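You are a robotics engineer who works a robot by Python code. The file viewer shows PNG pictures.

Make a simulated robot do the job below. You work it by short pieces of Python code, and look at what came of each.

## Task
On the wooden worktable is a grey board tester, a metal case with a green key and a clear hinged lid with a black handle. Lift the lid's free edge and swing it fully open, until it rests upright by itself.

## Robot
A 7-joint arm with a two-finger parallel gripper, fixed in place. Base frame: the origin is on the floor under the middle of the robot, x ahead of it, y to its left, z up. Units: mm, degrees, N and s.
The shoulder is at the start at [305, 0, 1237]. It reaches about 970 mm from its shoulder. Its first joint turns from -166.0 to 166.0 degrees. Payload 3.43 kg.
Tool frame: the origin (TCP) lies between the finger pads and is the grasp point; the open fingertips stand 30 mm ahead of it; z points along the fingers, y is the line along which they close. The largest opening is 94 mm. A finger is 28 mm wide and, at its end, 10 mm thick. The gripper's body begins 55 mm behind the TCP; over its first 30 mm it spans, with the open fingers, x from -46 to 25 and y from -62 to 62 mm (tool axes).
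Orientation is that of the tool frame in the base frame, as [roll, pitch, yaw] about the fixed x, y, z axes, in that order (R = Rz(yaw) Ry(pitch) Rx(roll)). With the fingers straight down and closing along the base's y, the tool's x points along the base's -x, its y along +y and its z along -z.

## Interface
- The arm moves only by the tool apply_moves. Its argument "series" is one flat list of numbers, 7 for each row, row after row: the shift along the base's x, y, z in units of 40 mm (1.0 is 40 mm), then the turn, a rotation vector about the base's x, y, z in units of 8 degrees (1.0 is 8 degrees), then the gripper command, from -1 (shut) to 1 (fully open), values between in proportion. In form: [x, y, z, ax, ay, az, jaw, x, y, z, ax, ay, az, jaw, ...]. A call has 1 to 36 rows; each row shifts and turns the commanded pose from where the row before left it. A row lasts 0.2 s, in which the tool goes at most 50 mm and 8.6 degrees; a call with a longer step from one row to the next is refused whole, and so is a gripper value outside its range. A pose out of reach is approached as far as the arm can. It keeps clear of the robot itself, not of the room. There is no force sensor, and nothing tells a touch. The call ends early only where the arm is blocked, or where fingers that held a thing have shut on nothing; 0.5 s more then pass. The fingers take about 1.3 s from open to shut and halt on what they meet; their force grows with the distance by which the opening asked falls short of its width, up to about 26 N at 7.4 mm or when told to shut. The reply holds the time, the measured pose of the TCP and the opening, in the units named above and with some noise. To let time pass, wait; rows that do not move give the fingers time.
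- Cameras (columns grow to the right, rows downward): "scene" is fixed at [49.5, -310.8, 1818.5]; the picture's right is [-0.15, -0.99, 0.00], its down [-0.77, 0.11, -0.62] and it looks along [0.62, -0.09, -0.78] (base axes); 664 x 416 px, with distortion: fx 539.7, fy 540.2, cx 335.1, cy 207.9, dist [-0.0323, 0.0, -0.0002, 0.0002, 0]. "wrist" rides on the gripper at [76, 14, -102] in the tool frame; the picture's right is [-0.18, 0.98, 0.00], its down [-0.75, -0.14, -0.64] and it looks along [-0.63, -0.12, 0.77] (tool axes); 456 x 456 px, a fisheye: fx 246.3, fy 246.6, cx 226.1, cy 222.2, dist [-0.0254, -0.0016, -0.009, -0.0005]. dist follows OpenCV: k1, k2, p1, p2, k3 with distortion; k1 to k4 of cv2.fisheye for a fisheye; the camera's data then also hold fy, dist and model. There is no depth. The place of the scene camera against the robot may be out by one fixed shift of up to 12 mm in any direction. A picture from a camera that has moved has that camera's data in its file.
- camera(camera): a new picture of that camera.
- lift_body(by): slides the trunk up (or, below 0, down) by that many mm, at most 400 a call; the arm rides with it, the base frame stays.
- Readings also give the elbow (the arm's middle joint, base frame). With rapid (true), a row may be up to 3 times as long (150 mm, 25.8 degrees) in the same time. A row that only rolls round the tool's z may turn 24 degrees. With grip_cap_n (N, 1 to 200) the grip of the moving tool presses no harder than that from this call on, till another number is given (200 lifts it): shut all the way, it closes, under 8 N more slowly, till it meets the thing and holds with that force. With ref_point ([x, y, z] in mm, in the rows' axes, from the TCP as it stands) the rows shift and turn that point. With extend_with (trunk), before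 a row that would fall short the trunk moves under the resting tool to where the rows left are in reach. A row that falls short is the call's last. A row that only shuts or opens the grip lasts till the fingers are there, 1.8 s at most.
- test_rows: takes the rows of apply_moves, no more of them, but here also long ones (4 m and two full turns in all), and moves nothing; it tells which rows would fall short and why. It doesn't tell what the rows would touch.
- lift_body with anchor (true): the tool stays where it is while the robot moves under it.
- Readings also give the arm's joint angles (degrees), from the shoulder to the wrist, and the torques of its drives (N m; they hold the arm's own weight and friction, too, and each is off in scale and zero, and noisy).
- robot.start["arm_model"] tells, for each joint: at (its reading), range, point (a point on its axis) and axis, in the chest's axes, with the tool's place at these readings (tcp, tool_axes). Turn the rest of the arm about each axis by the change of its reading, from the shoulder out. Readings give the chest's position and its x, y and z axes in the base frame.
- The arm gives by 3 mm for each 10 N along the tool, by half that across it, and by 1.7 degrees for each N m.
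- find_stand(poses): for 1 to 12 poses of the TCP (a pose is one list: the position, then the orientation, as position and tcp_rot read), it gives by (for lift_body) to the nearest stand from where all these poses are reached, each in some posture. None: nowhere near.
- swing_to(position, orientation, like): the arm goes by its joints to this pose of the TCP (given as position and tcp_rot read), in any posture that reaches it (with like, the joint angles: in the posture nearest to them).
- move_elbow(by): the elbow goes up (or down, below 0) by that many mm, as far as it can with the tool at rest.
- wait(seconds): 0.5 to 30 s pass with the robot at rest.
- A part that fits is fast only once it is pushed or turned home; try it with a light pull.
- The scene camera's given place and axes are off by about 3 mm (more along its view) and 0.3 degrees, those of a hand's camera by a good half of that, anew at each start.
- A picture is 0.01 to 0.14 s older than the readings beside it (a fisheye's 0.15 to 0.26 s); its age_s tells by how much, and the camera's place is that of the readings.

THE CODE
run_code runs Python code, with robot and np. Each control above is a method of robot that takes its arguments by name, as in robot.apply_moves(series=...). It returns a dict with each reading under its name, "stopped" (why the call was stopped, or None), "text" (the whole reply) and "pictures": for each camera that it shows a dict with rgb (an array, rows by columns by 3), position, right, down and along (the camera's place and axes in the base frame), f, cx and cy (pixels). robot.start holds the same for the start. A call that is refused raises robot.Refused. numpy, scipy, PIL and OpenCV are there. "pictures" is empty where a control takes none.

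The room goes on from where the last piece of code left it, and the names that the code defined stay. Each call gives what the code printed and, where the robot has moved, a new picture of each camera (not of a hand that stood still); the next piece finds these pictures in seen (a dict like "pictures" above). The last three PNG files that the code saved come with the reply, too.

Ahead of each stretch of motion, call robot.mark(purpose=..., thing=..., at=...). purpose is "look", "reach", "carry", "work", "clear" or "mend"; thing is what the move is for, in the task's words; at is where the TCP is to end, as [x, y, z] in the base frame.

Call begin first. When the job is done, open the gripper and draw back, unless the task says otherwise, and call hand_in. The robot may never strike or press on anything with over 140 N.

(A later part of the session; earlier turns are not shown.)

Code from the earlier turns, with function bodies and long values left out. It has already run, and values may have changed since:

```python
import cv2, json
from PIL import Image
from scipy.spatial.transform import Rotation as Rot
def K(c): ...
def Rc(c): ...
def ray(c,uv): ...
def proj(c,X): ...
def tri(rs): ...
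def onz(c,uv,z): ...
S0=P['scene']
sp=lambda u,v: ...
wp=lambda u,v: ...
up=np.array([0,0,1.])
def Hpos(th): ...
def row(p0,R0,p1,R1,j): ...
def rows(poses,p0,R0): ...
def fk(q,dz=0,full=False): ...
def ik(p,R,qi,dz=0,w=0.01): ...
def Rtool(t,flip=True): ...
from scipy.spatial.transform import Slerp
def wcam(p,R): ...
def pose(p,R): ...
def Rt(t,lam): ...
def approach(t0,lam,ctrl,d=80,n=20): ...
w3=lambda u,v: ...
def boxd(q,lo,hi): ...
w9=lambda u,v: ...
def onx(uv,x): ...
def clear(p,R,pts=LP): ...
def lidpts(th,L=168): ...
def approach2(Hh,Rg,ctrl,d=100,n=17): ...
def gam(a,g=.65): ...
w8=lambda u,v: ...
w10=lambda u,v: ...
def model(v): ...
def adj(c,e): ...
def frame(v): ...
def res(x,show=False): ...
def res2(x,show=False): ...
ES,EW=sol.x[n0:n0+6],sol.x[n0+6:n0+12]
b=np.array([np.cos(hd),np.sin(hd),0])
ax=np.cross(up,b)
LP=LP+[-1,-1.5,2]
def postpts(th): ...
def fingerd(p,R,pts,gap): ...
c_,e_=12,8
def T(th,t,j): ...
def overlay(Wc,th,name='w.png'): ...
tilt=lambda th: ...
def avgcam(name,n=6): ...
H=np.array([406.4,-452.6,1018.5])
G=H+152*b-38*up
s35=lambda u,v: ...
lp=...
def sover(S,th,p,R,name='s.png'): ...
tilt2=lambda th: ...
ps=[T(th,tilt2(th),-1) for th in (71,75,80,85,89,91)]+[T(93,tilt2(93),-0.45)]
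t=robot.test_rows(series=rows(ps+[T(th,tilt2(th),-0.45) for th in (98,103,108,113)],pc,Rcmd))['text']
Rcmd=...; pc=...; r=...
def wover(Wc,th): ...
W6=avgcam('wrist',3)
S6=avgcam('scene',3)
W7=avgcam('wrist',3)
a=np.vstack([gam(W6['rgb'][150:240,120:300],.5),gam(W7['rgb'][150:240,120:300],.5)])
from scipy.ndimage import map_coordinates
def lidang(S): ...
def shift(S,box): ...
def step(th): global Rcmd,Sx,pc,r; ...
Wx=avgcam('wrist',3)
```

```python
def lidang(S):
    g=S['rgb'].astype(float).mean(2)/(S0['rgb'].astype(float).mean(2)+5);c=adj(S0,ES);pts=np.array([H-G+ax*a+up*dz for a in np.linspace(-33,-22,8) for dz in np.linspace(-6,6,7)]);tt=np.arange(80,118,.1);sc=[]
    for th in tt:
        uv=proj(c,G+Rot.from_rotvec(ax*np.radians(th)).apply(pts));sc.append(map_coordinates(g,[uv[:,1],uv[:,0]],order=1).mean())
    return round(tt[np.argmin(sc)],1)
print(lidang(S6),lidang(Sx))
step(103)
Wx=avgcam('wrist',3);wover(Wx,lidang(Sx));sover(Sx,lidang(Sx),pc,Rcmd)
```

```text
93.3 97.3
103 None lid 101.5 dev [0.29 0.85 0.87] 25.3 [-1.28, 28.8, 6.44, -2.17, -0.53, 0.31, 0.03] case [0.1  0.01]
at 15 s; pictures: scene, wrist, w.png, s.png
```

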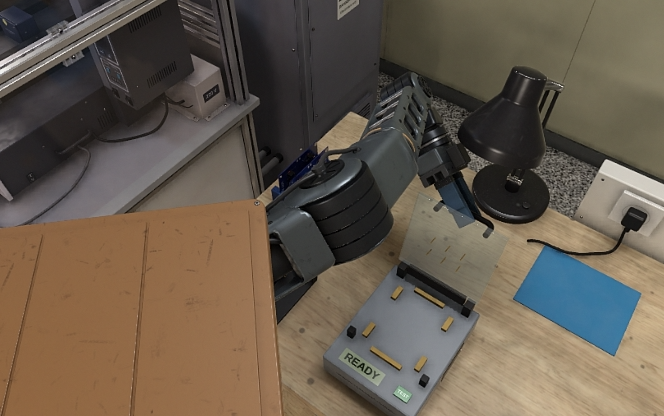

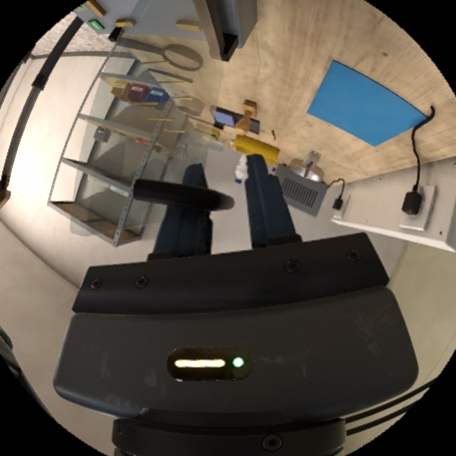

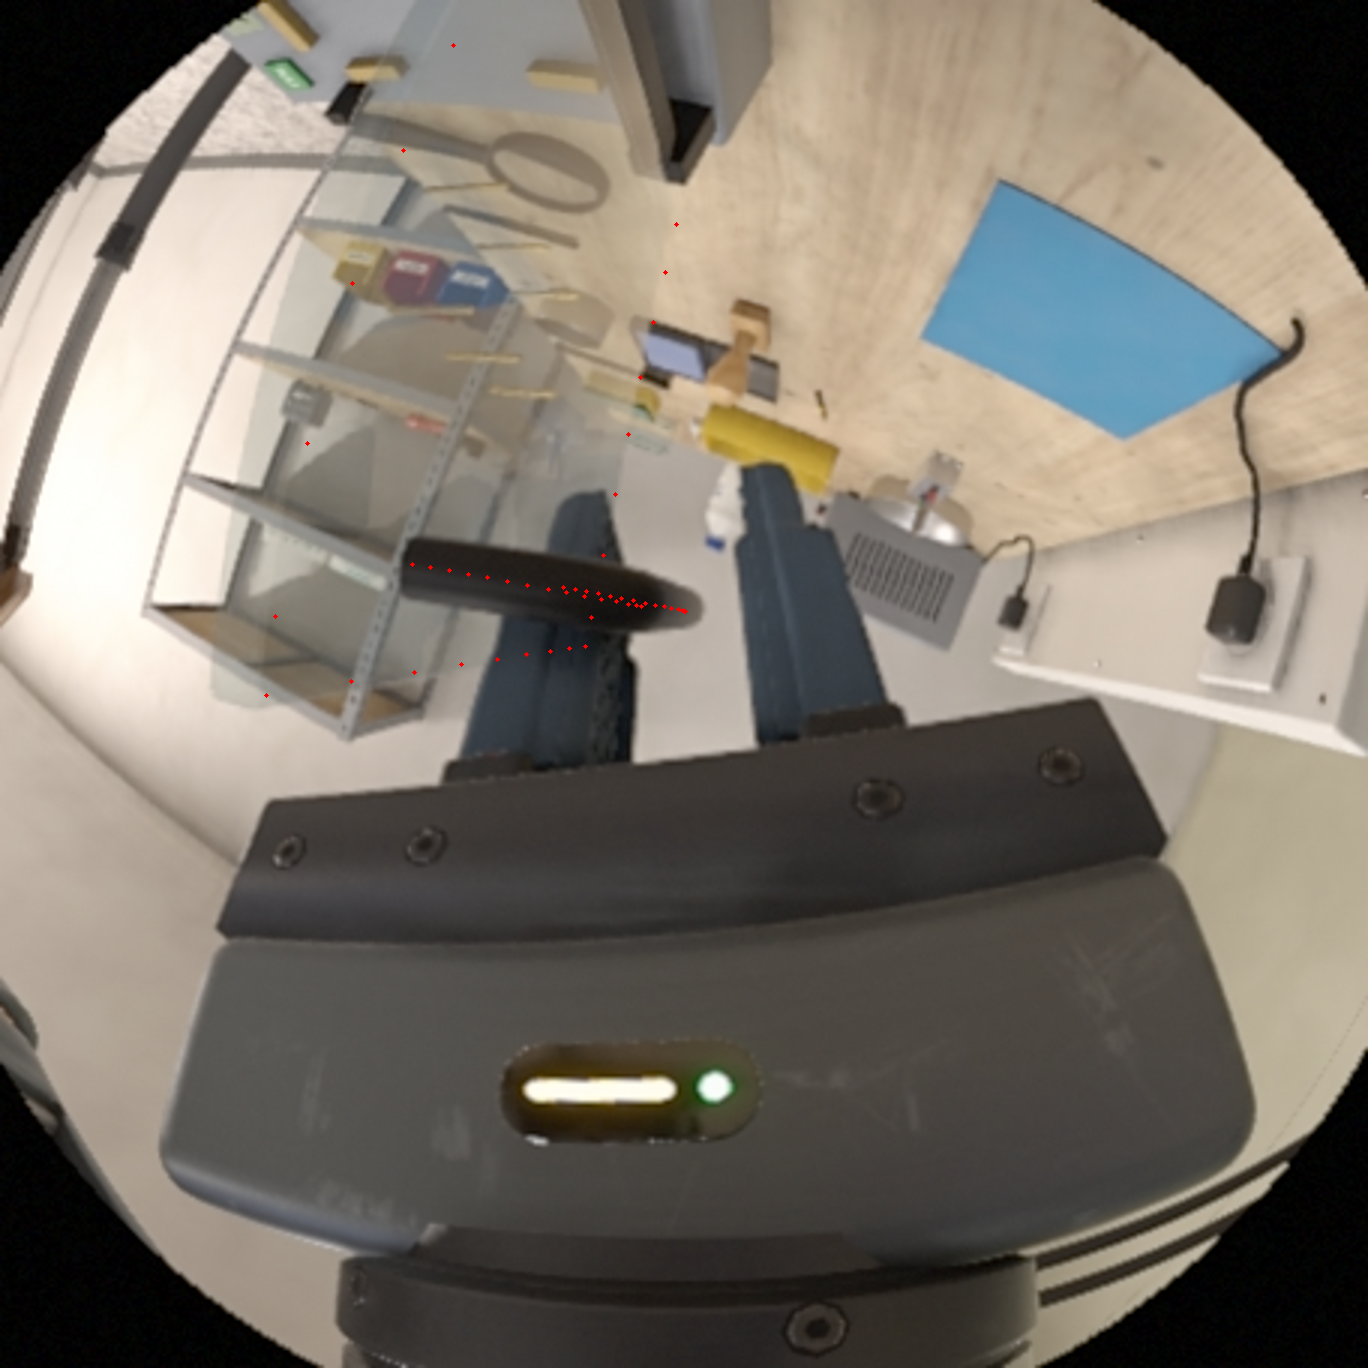

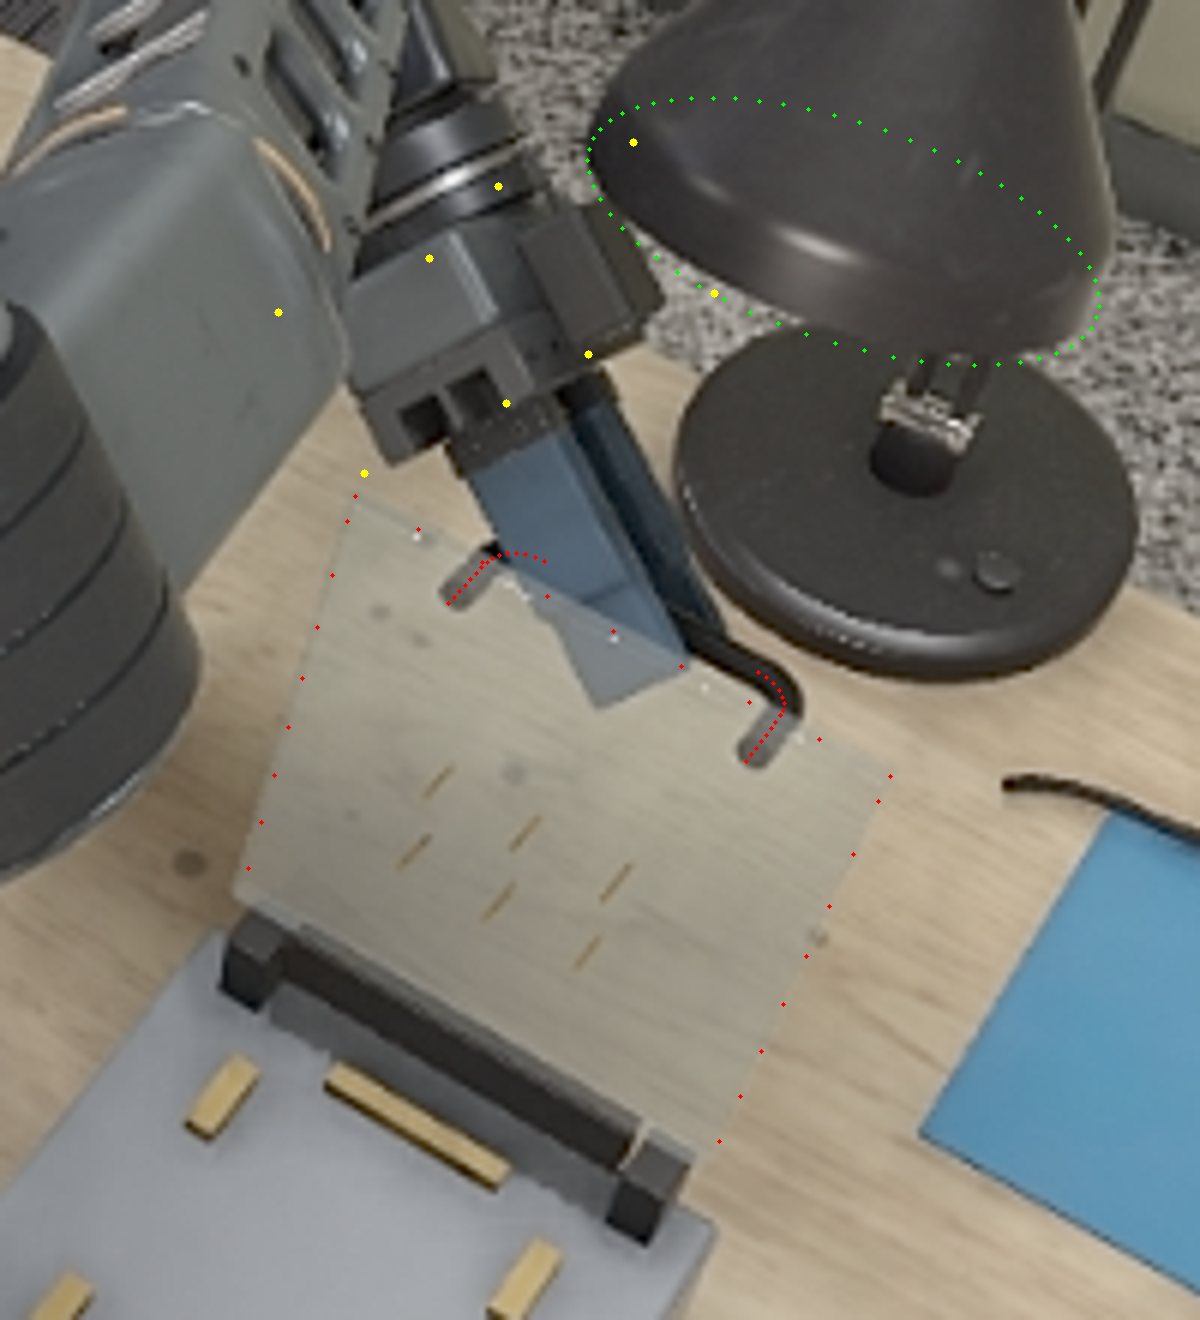

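```python
def clear(p,R,pts=LP):
    q=R.inv().apply(pts-p)
    d1=min(boxd(q,[-25,-55,-102],[25,55,-53]),boxd(q,[-46,-32,-98],[0,32,-55]))
    d2=np.hypot(np.maximum(np.hypot(q[:,0],q[:,1])-38,0),np.maximum(np.maximum(q[:,2]+102,-205-q[:,2]),0)).min()
    return np.round([d1,d2,np.linalg.norm(q-[0,0,-205],axis=1).min()-68,np.linalg.norm(q-[82,14,-110],axis=1).min()-28])
for th in (103,107,111,115): p,R,_=T(th,tilt2(th),0);print(th,clear(p,R),clear(p,R,lidpts(th-1.6,169.5)).min())
step(107)
Wx=avgcam('wrist',3);wover(Wx,lidang(Sx));sover(Sx,lidang(Sx),pc,Rcmd)
```

```text
103 [ 14.  23.  48. 116.] 12.0
107 [ 13.  24.  49. 117.] 11.0
111 [ 14.  28.  51. 120.] 9.0
115 [ 18.  33.  53. 124.] 8.0
107 None lid 105.0 dev [ 0.39 -0.71 -1.16] 26.5 [-2.26, 26.62, 6.61, -1.95, -0.32, -0.87, 0.15] case [ 0.47 -0.67]
at 16 s; pictures: scene, wrist, w.png, s.png
```

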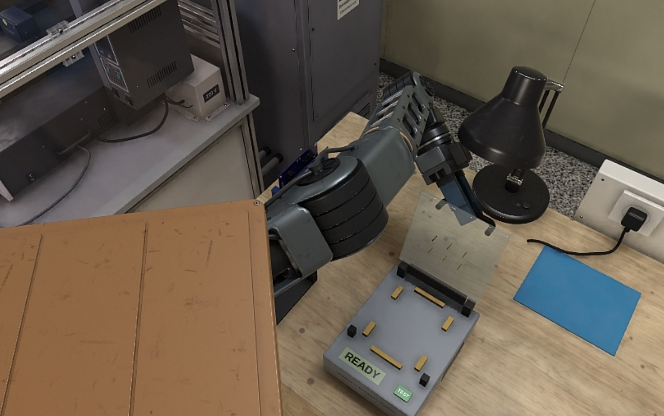

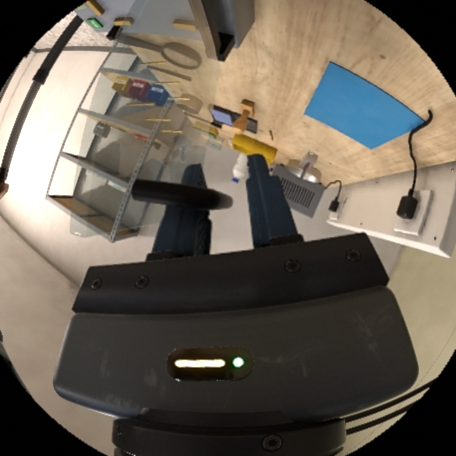

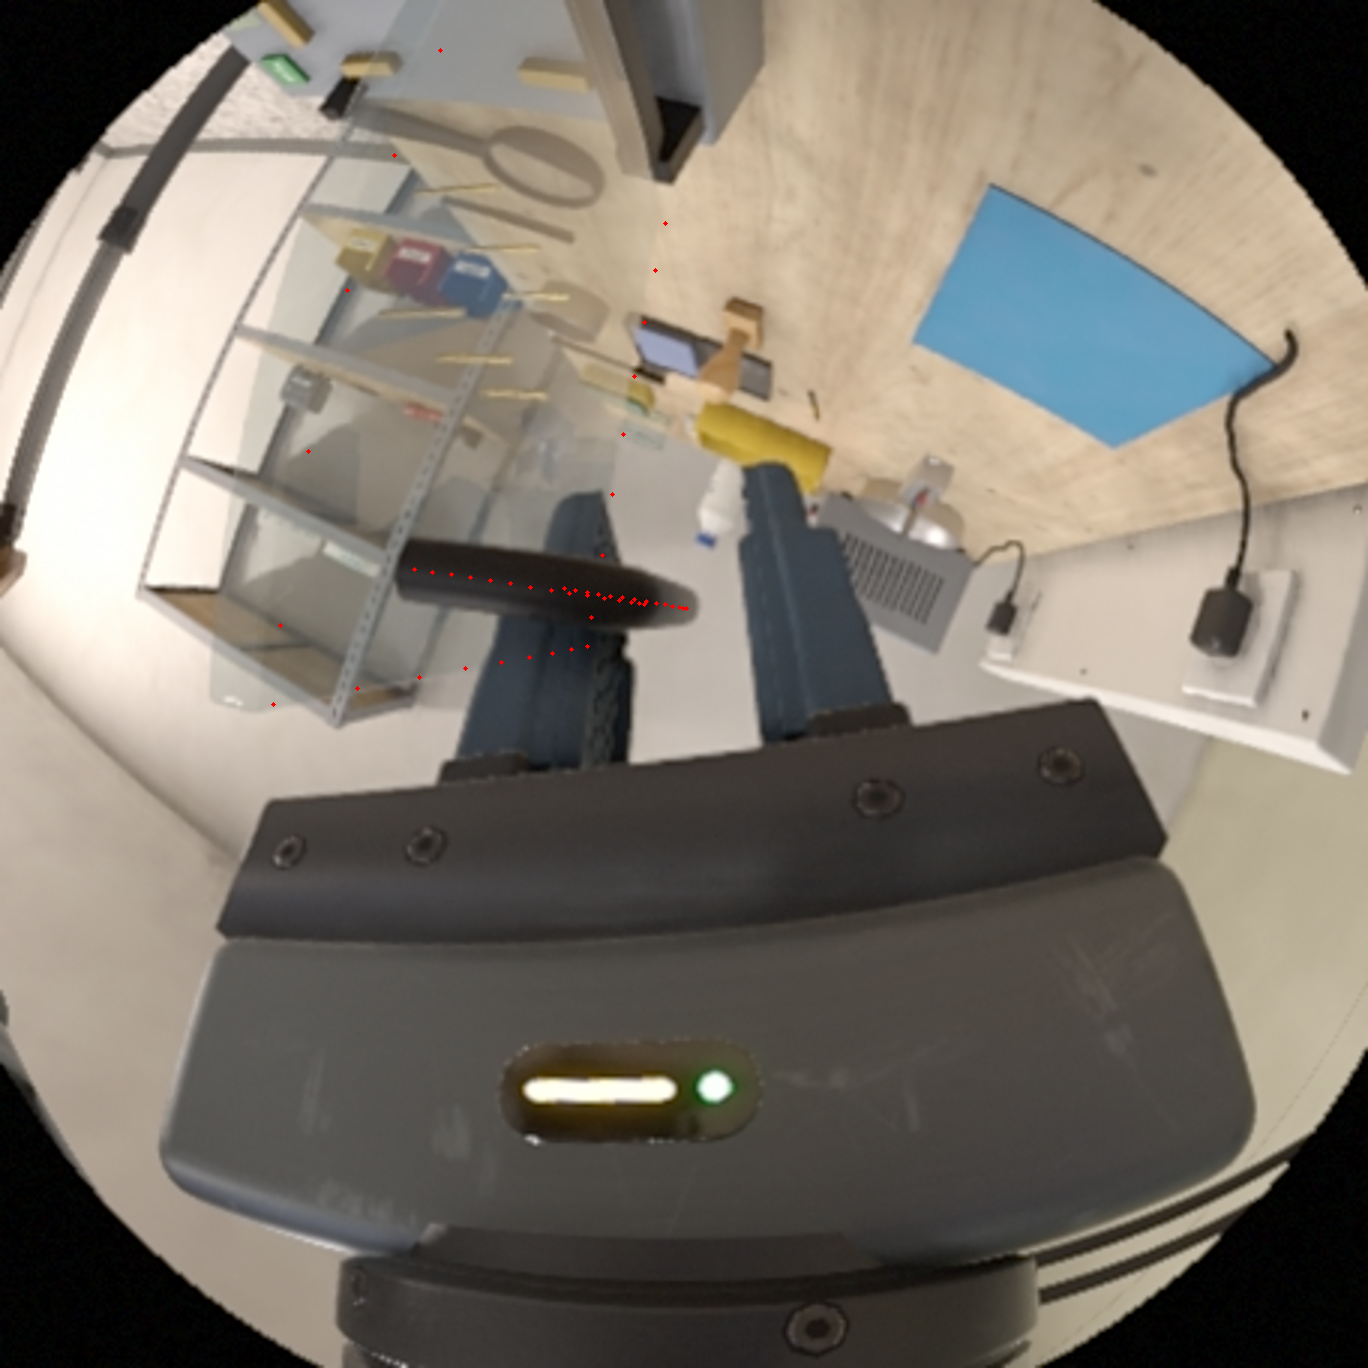

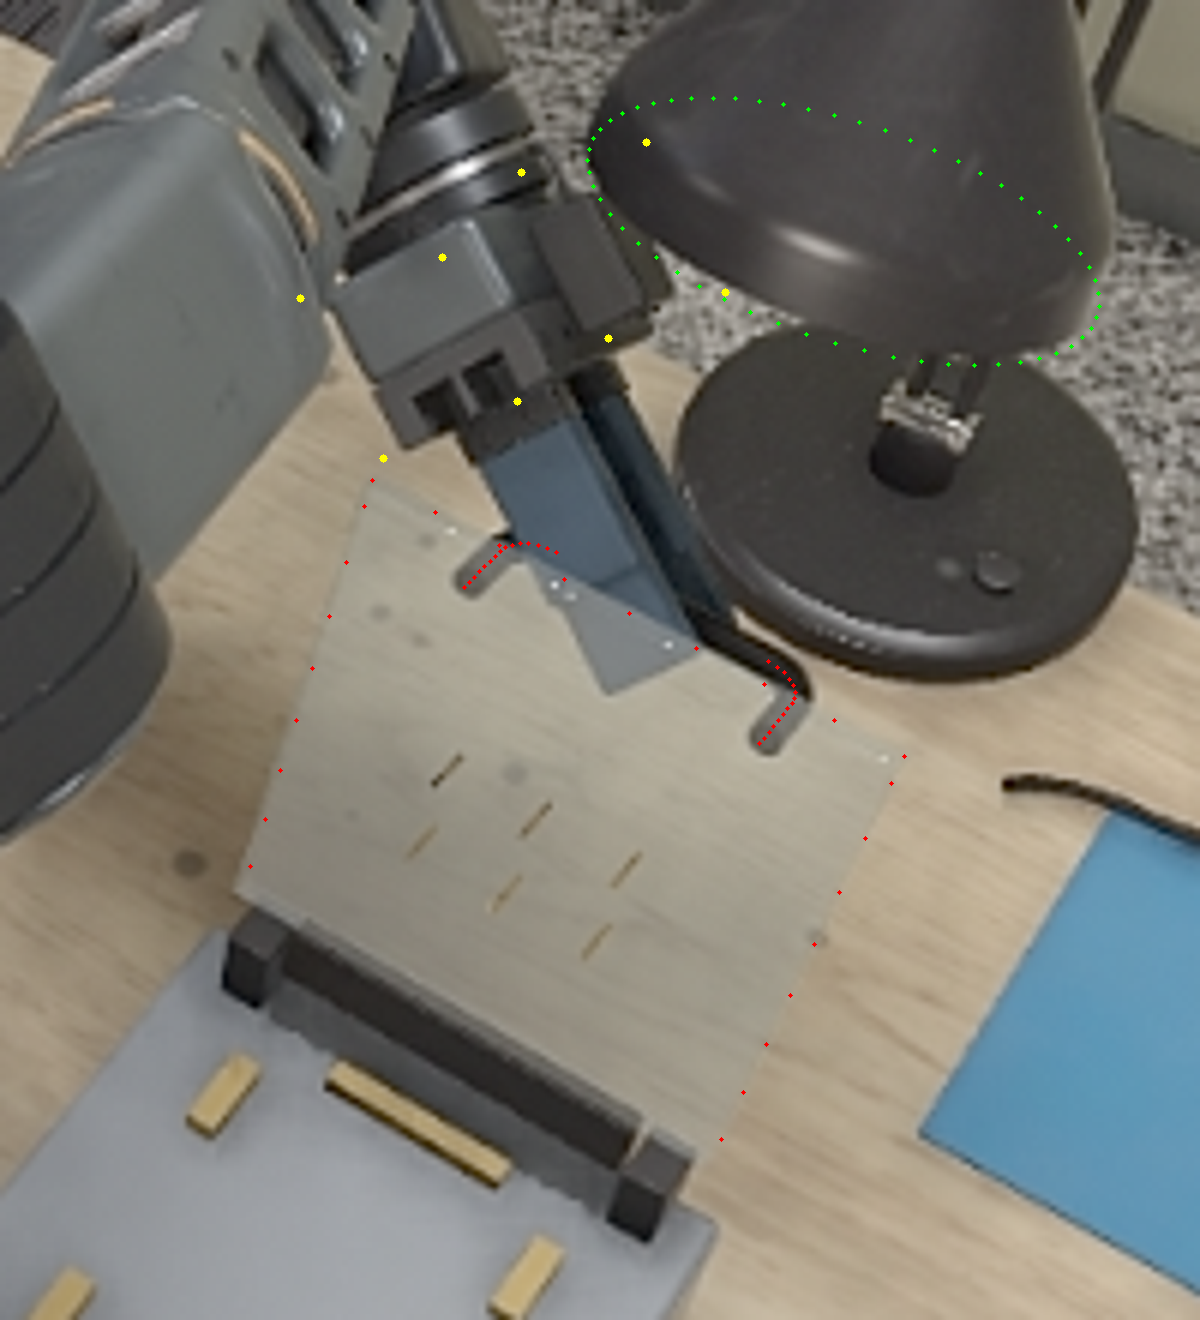

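```python
Rw=Rcmd;zt=Rw.apply([0,0,1]);xt=Rw.apply([1,0,0])
p1=Hpos(104.2)+ax*c_-e_*zt-1*xt
D=[(p1,Rw,-0.45),(p1-10*zt-1*xt,Rw,-0.45),(p1-28*zt-2*xt,Rw,-0.45),(p1-50*zt-3*xt,Rw,-0.45),(p1-74*zt-3*xt,Rw,-0.45),(p1-95*zt+4*ax-2*xt,Rw,-0.45),(p1-108*zt+16*ax,Rw,1),(p1-114*zt+32*ax-5*b,Rw,1),(p1-116*zt+44*ax-10*b,Rw,1)]
LID=lidpts(104,170)
for p,R,j in D: print(p,clear(p,R),clear(p,R,LID).min(),round(fingerd(p,R,postpts(104),(j+1)*47-4)-4.7,1),round(fingerd(p,R,LID,(j+1)*47-4),1),round(fingerd(p,R,LP,(j+1)*47)))
print(robot.test_rows(series=rows(D,pc,Rcmd))['text'])
print('lamp',shift(Sx,(62,125,490,565)))
```

```text
[ 580.25 -602.99 1123.24] [ 12.  22.  48. 115.] 12.0 4.2 5.6 60
[ 588.11 -600.44 1128.96] [ 11.  22.  56. 115.] 19.0 5.0 7.8 53
[ 602.36 -595.25 1138.71] [ 10.  31.  70. 117.] 34.0 7.4 11.3 44
[ 619.8  -588.75 1150.49] [  9.  49.  89. 122.] 55.0 12.9 19.6 41
[ 638.95 -580.86 1162.6 ] [ 25.  69. 111. 133.] 79.0 28.8 29.0 41
[ 658.68 -570.41 1172.53] [ 47.  93. 134. 148.] 102.0 49.6 39.1 44
[ 677.83 -556.23 1177.75] [ 71. 117. 159. 169.] 124.0 76.1 46.3 59
[ 690.48 -539.45 1180.78] [ 92. 137. 179. 189.] 141.0 92.9 59.7 75
[ 697.09 -526.8  1181.79] [105. 150. 192. 202.] 151.0 103.5 69.6 87
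every row is in reach
lamp [-0.04 -0.03]
at 16 s; pictures: scene, wrist
```

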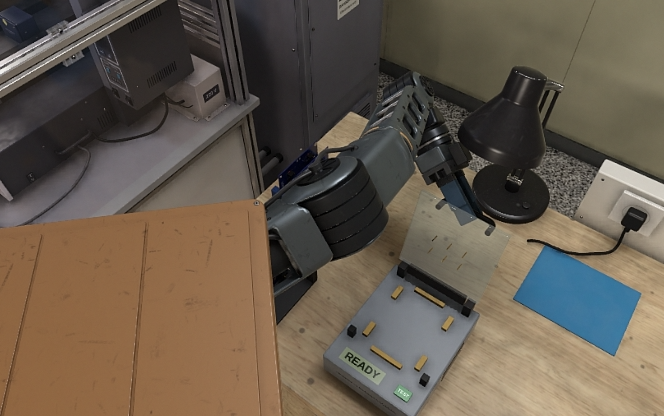

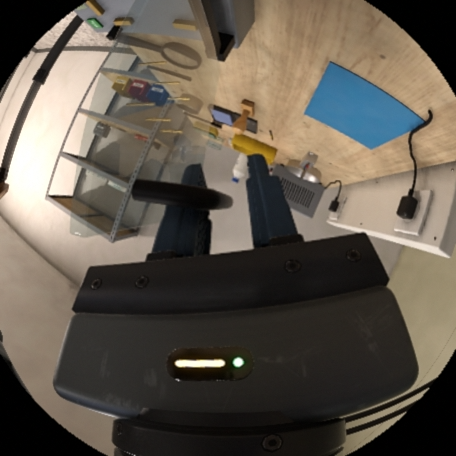

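```python
D=[(p1,Rw,-0.45),(p1-6*zt,Rw,-0.45),(p1-24*zt,Rw,-0.45),(p1-48*zt+1*xt,Rw,-0.45),(p1-72*zt+3*ax,Rw,-0.45),(p1-92*zt+10*ax,Rw,-0.45),(p1-102*zt+22*ax-4*b,Rw,1),(p1-106*zt+34*ax-10*b,Rw,1),(p1-107*zt+42*ax-15*b,Rw,1)]
robot.mark(purpose='clear',thing="lid's black handle",at=[float(x) for x in D[-1][0]])
r=robot.apply_moves(series=rows(D,pc,Rcmd));print(r['stopped'],r['text']);pc=D[-1][0]
Sx=avgcam('scene',4);Wx=avgcam('wrist',3)
print('lid',lidang(Sx),'case',shift(Sx,(352,410,335,415)),'lamp',shift(Sx,(62,125,490,565)))
wover(Wx,lidang(Sx));Image.fromarray(Sx['rgb'][50:416,280:600].astype(np.uint8)).resize((1120,1281),Image.BICUBIC).save('s.png')
```

```text
None clock: 18.6
position: [687.1, -527.3, 1175.6]
tcp_rot: [-132.4, 42.3, 81.1]
gripper_width: 93.9
joint angles: [57.1, 113.0, -137.4, 54.3, -83.1, 115.3, -85.9]
joint torques: [-1.17, 28.98, 4.66, -4.13, -0.48, 0.45, 0.01]
elbow: [533.4, -305.7, 1367.0]
joints allow a turn about the tool's z of: [250.0, -80.0]
trunk travel left (down, up): [-352.0, 138.0]
chest position: [307.4, -0.7, 1235.9]
chest axes: [[1.0, 0.0001, -0.0015], [-0.0001, 1.0, 0.0008], [0.0015, -0.0008, 1.0]]
lid 103.5 case [-0.07 -0.54] lamp [-0.06 -0.  ]
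at 19 s; pictures: scene, wrist, w.png, s.png
```

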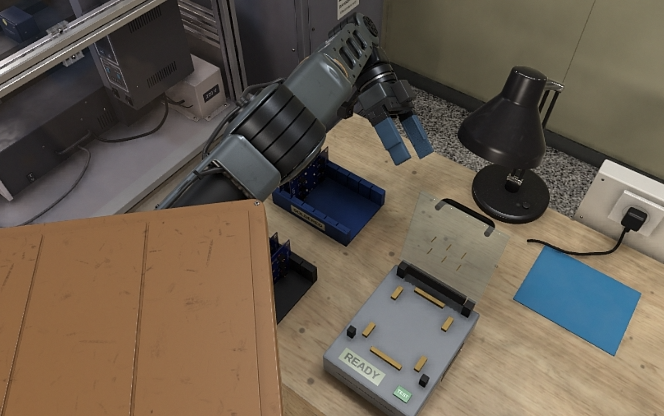

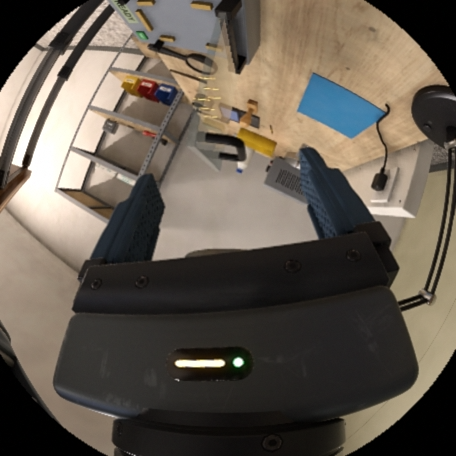

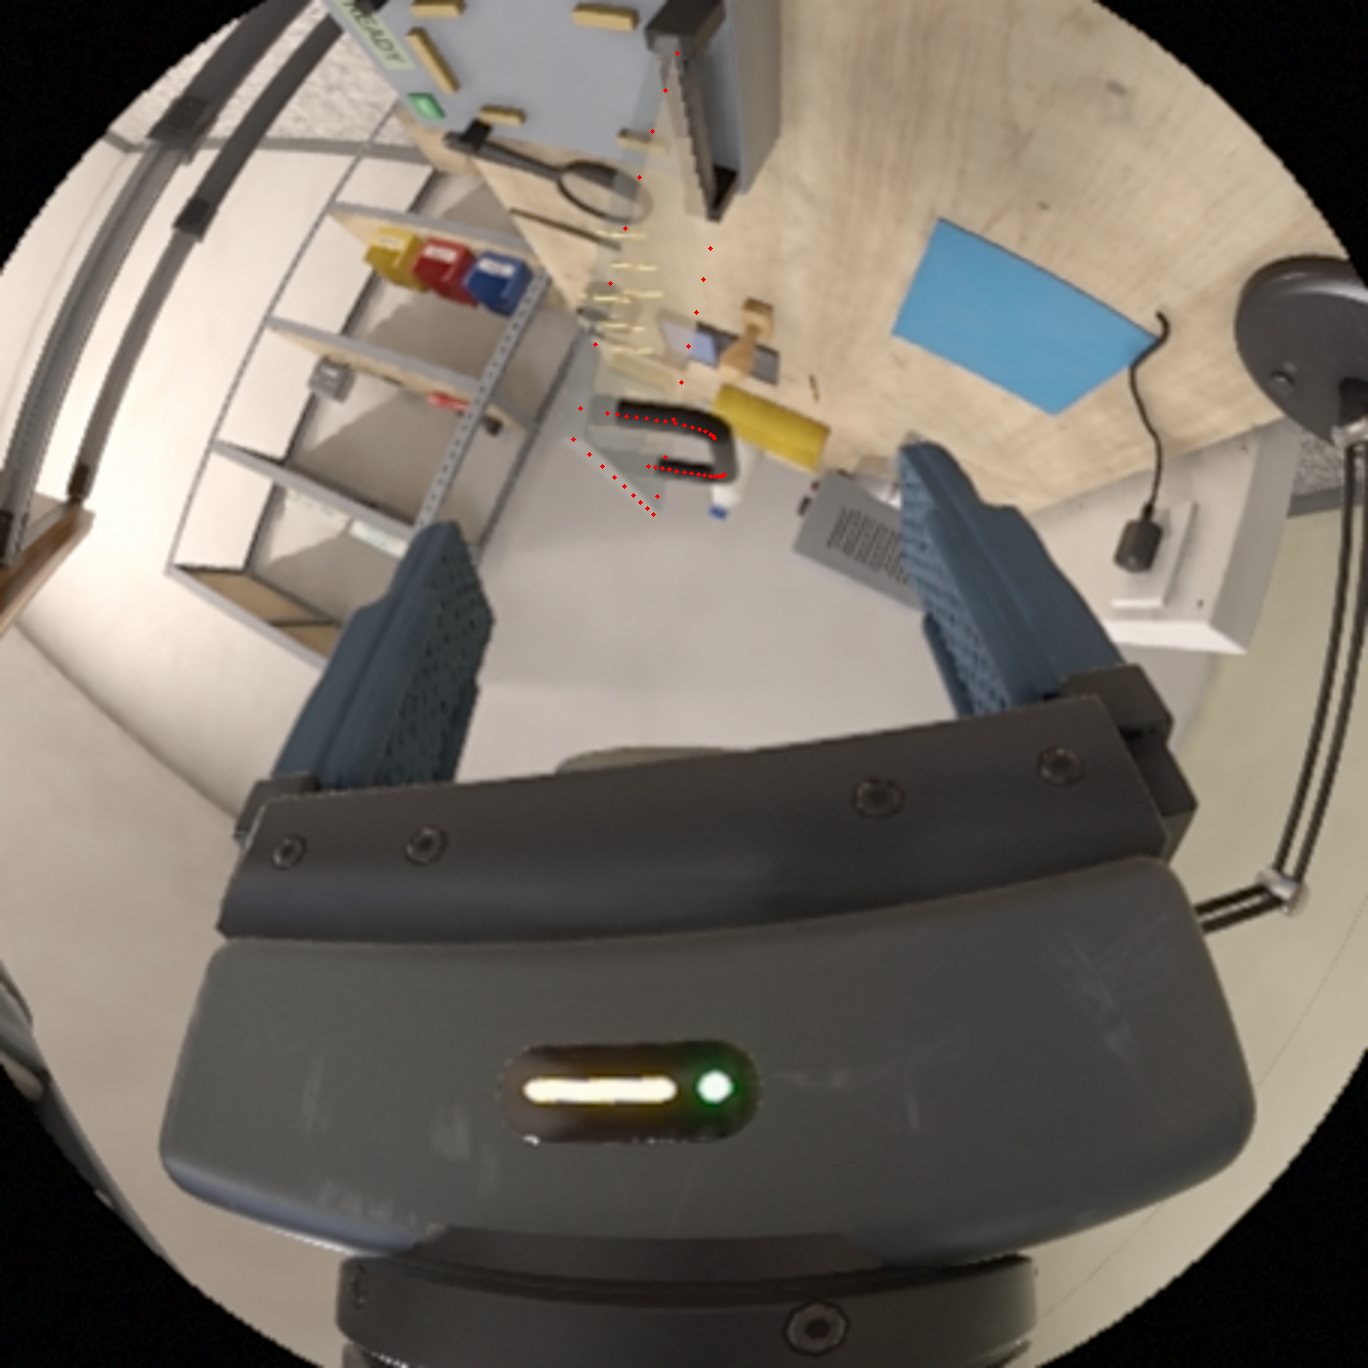

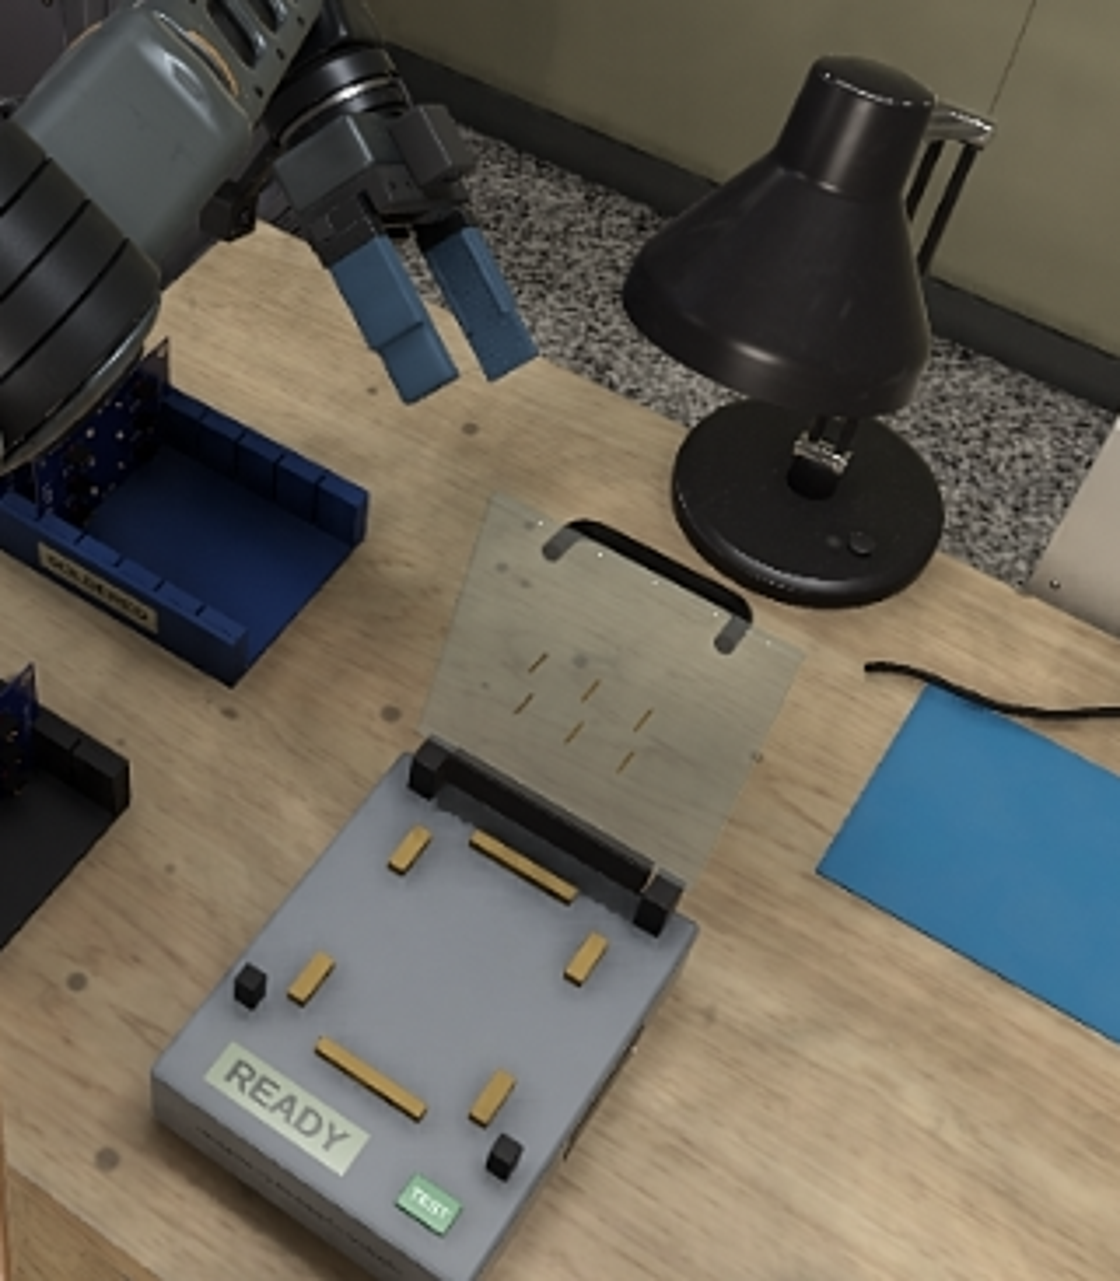

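```python
Sy=avgcam('scene',4)
print('lid',lidang(Sy),'key',shift(Sy,(386,408,390,414)),'label',shift(Sy,(354,380,338,366)),'lamp',shift(Sy,(62,125,490,565)),'rack',shift(Sy,(268,312,296,322)))
```

```text
lid 103.5 key [-0.37 -0.19] label [-0.36 -0.29] lamp [-0.06 -0.03] rack [-0.19  0.16]
at 19 s; pictures: none, as the robot has not moved
```

Request:
hand_in()

```text
Handed in.
```

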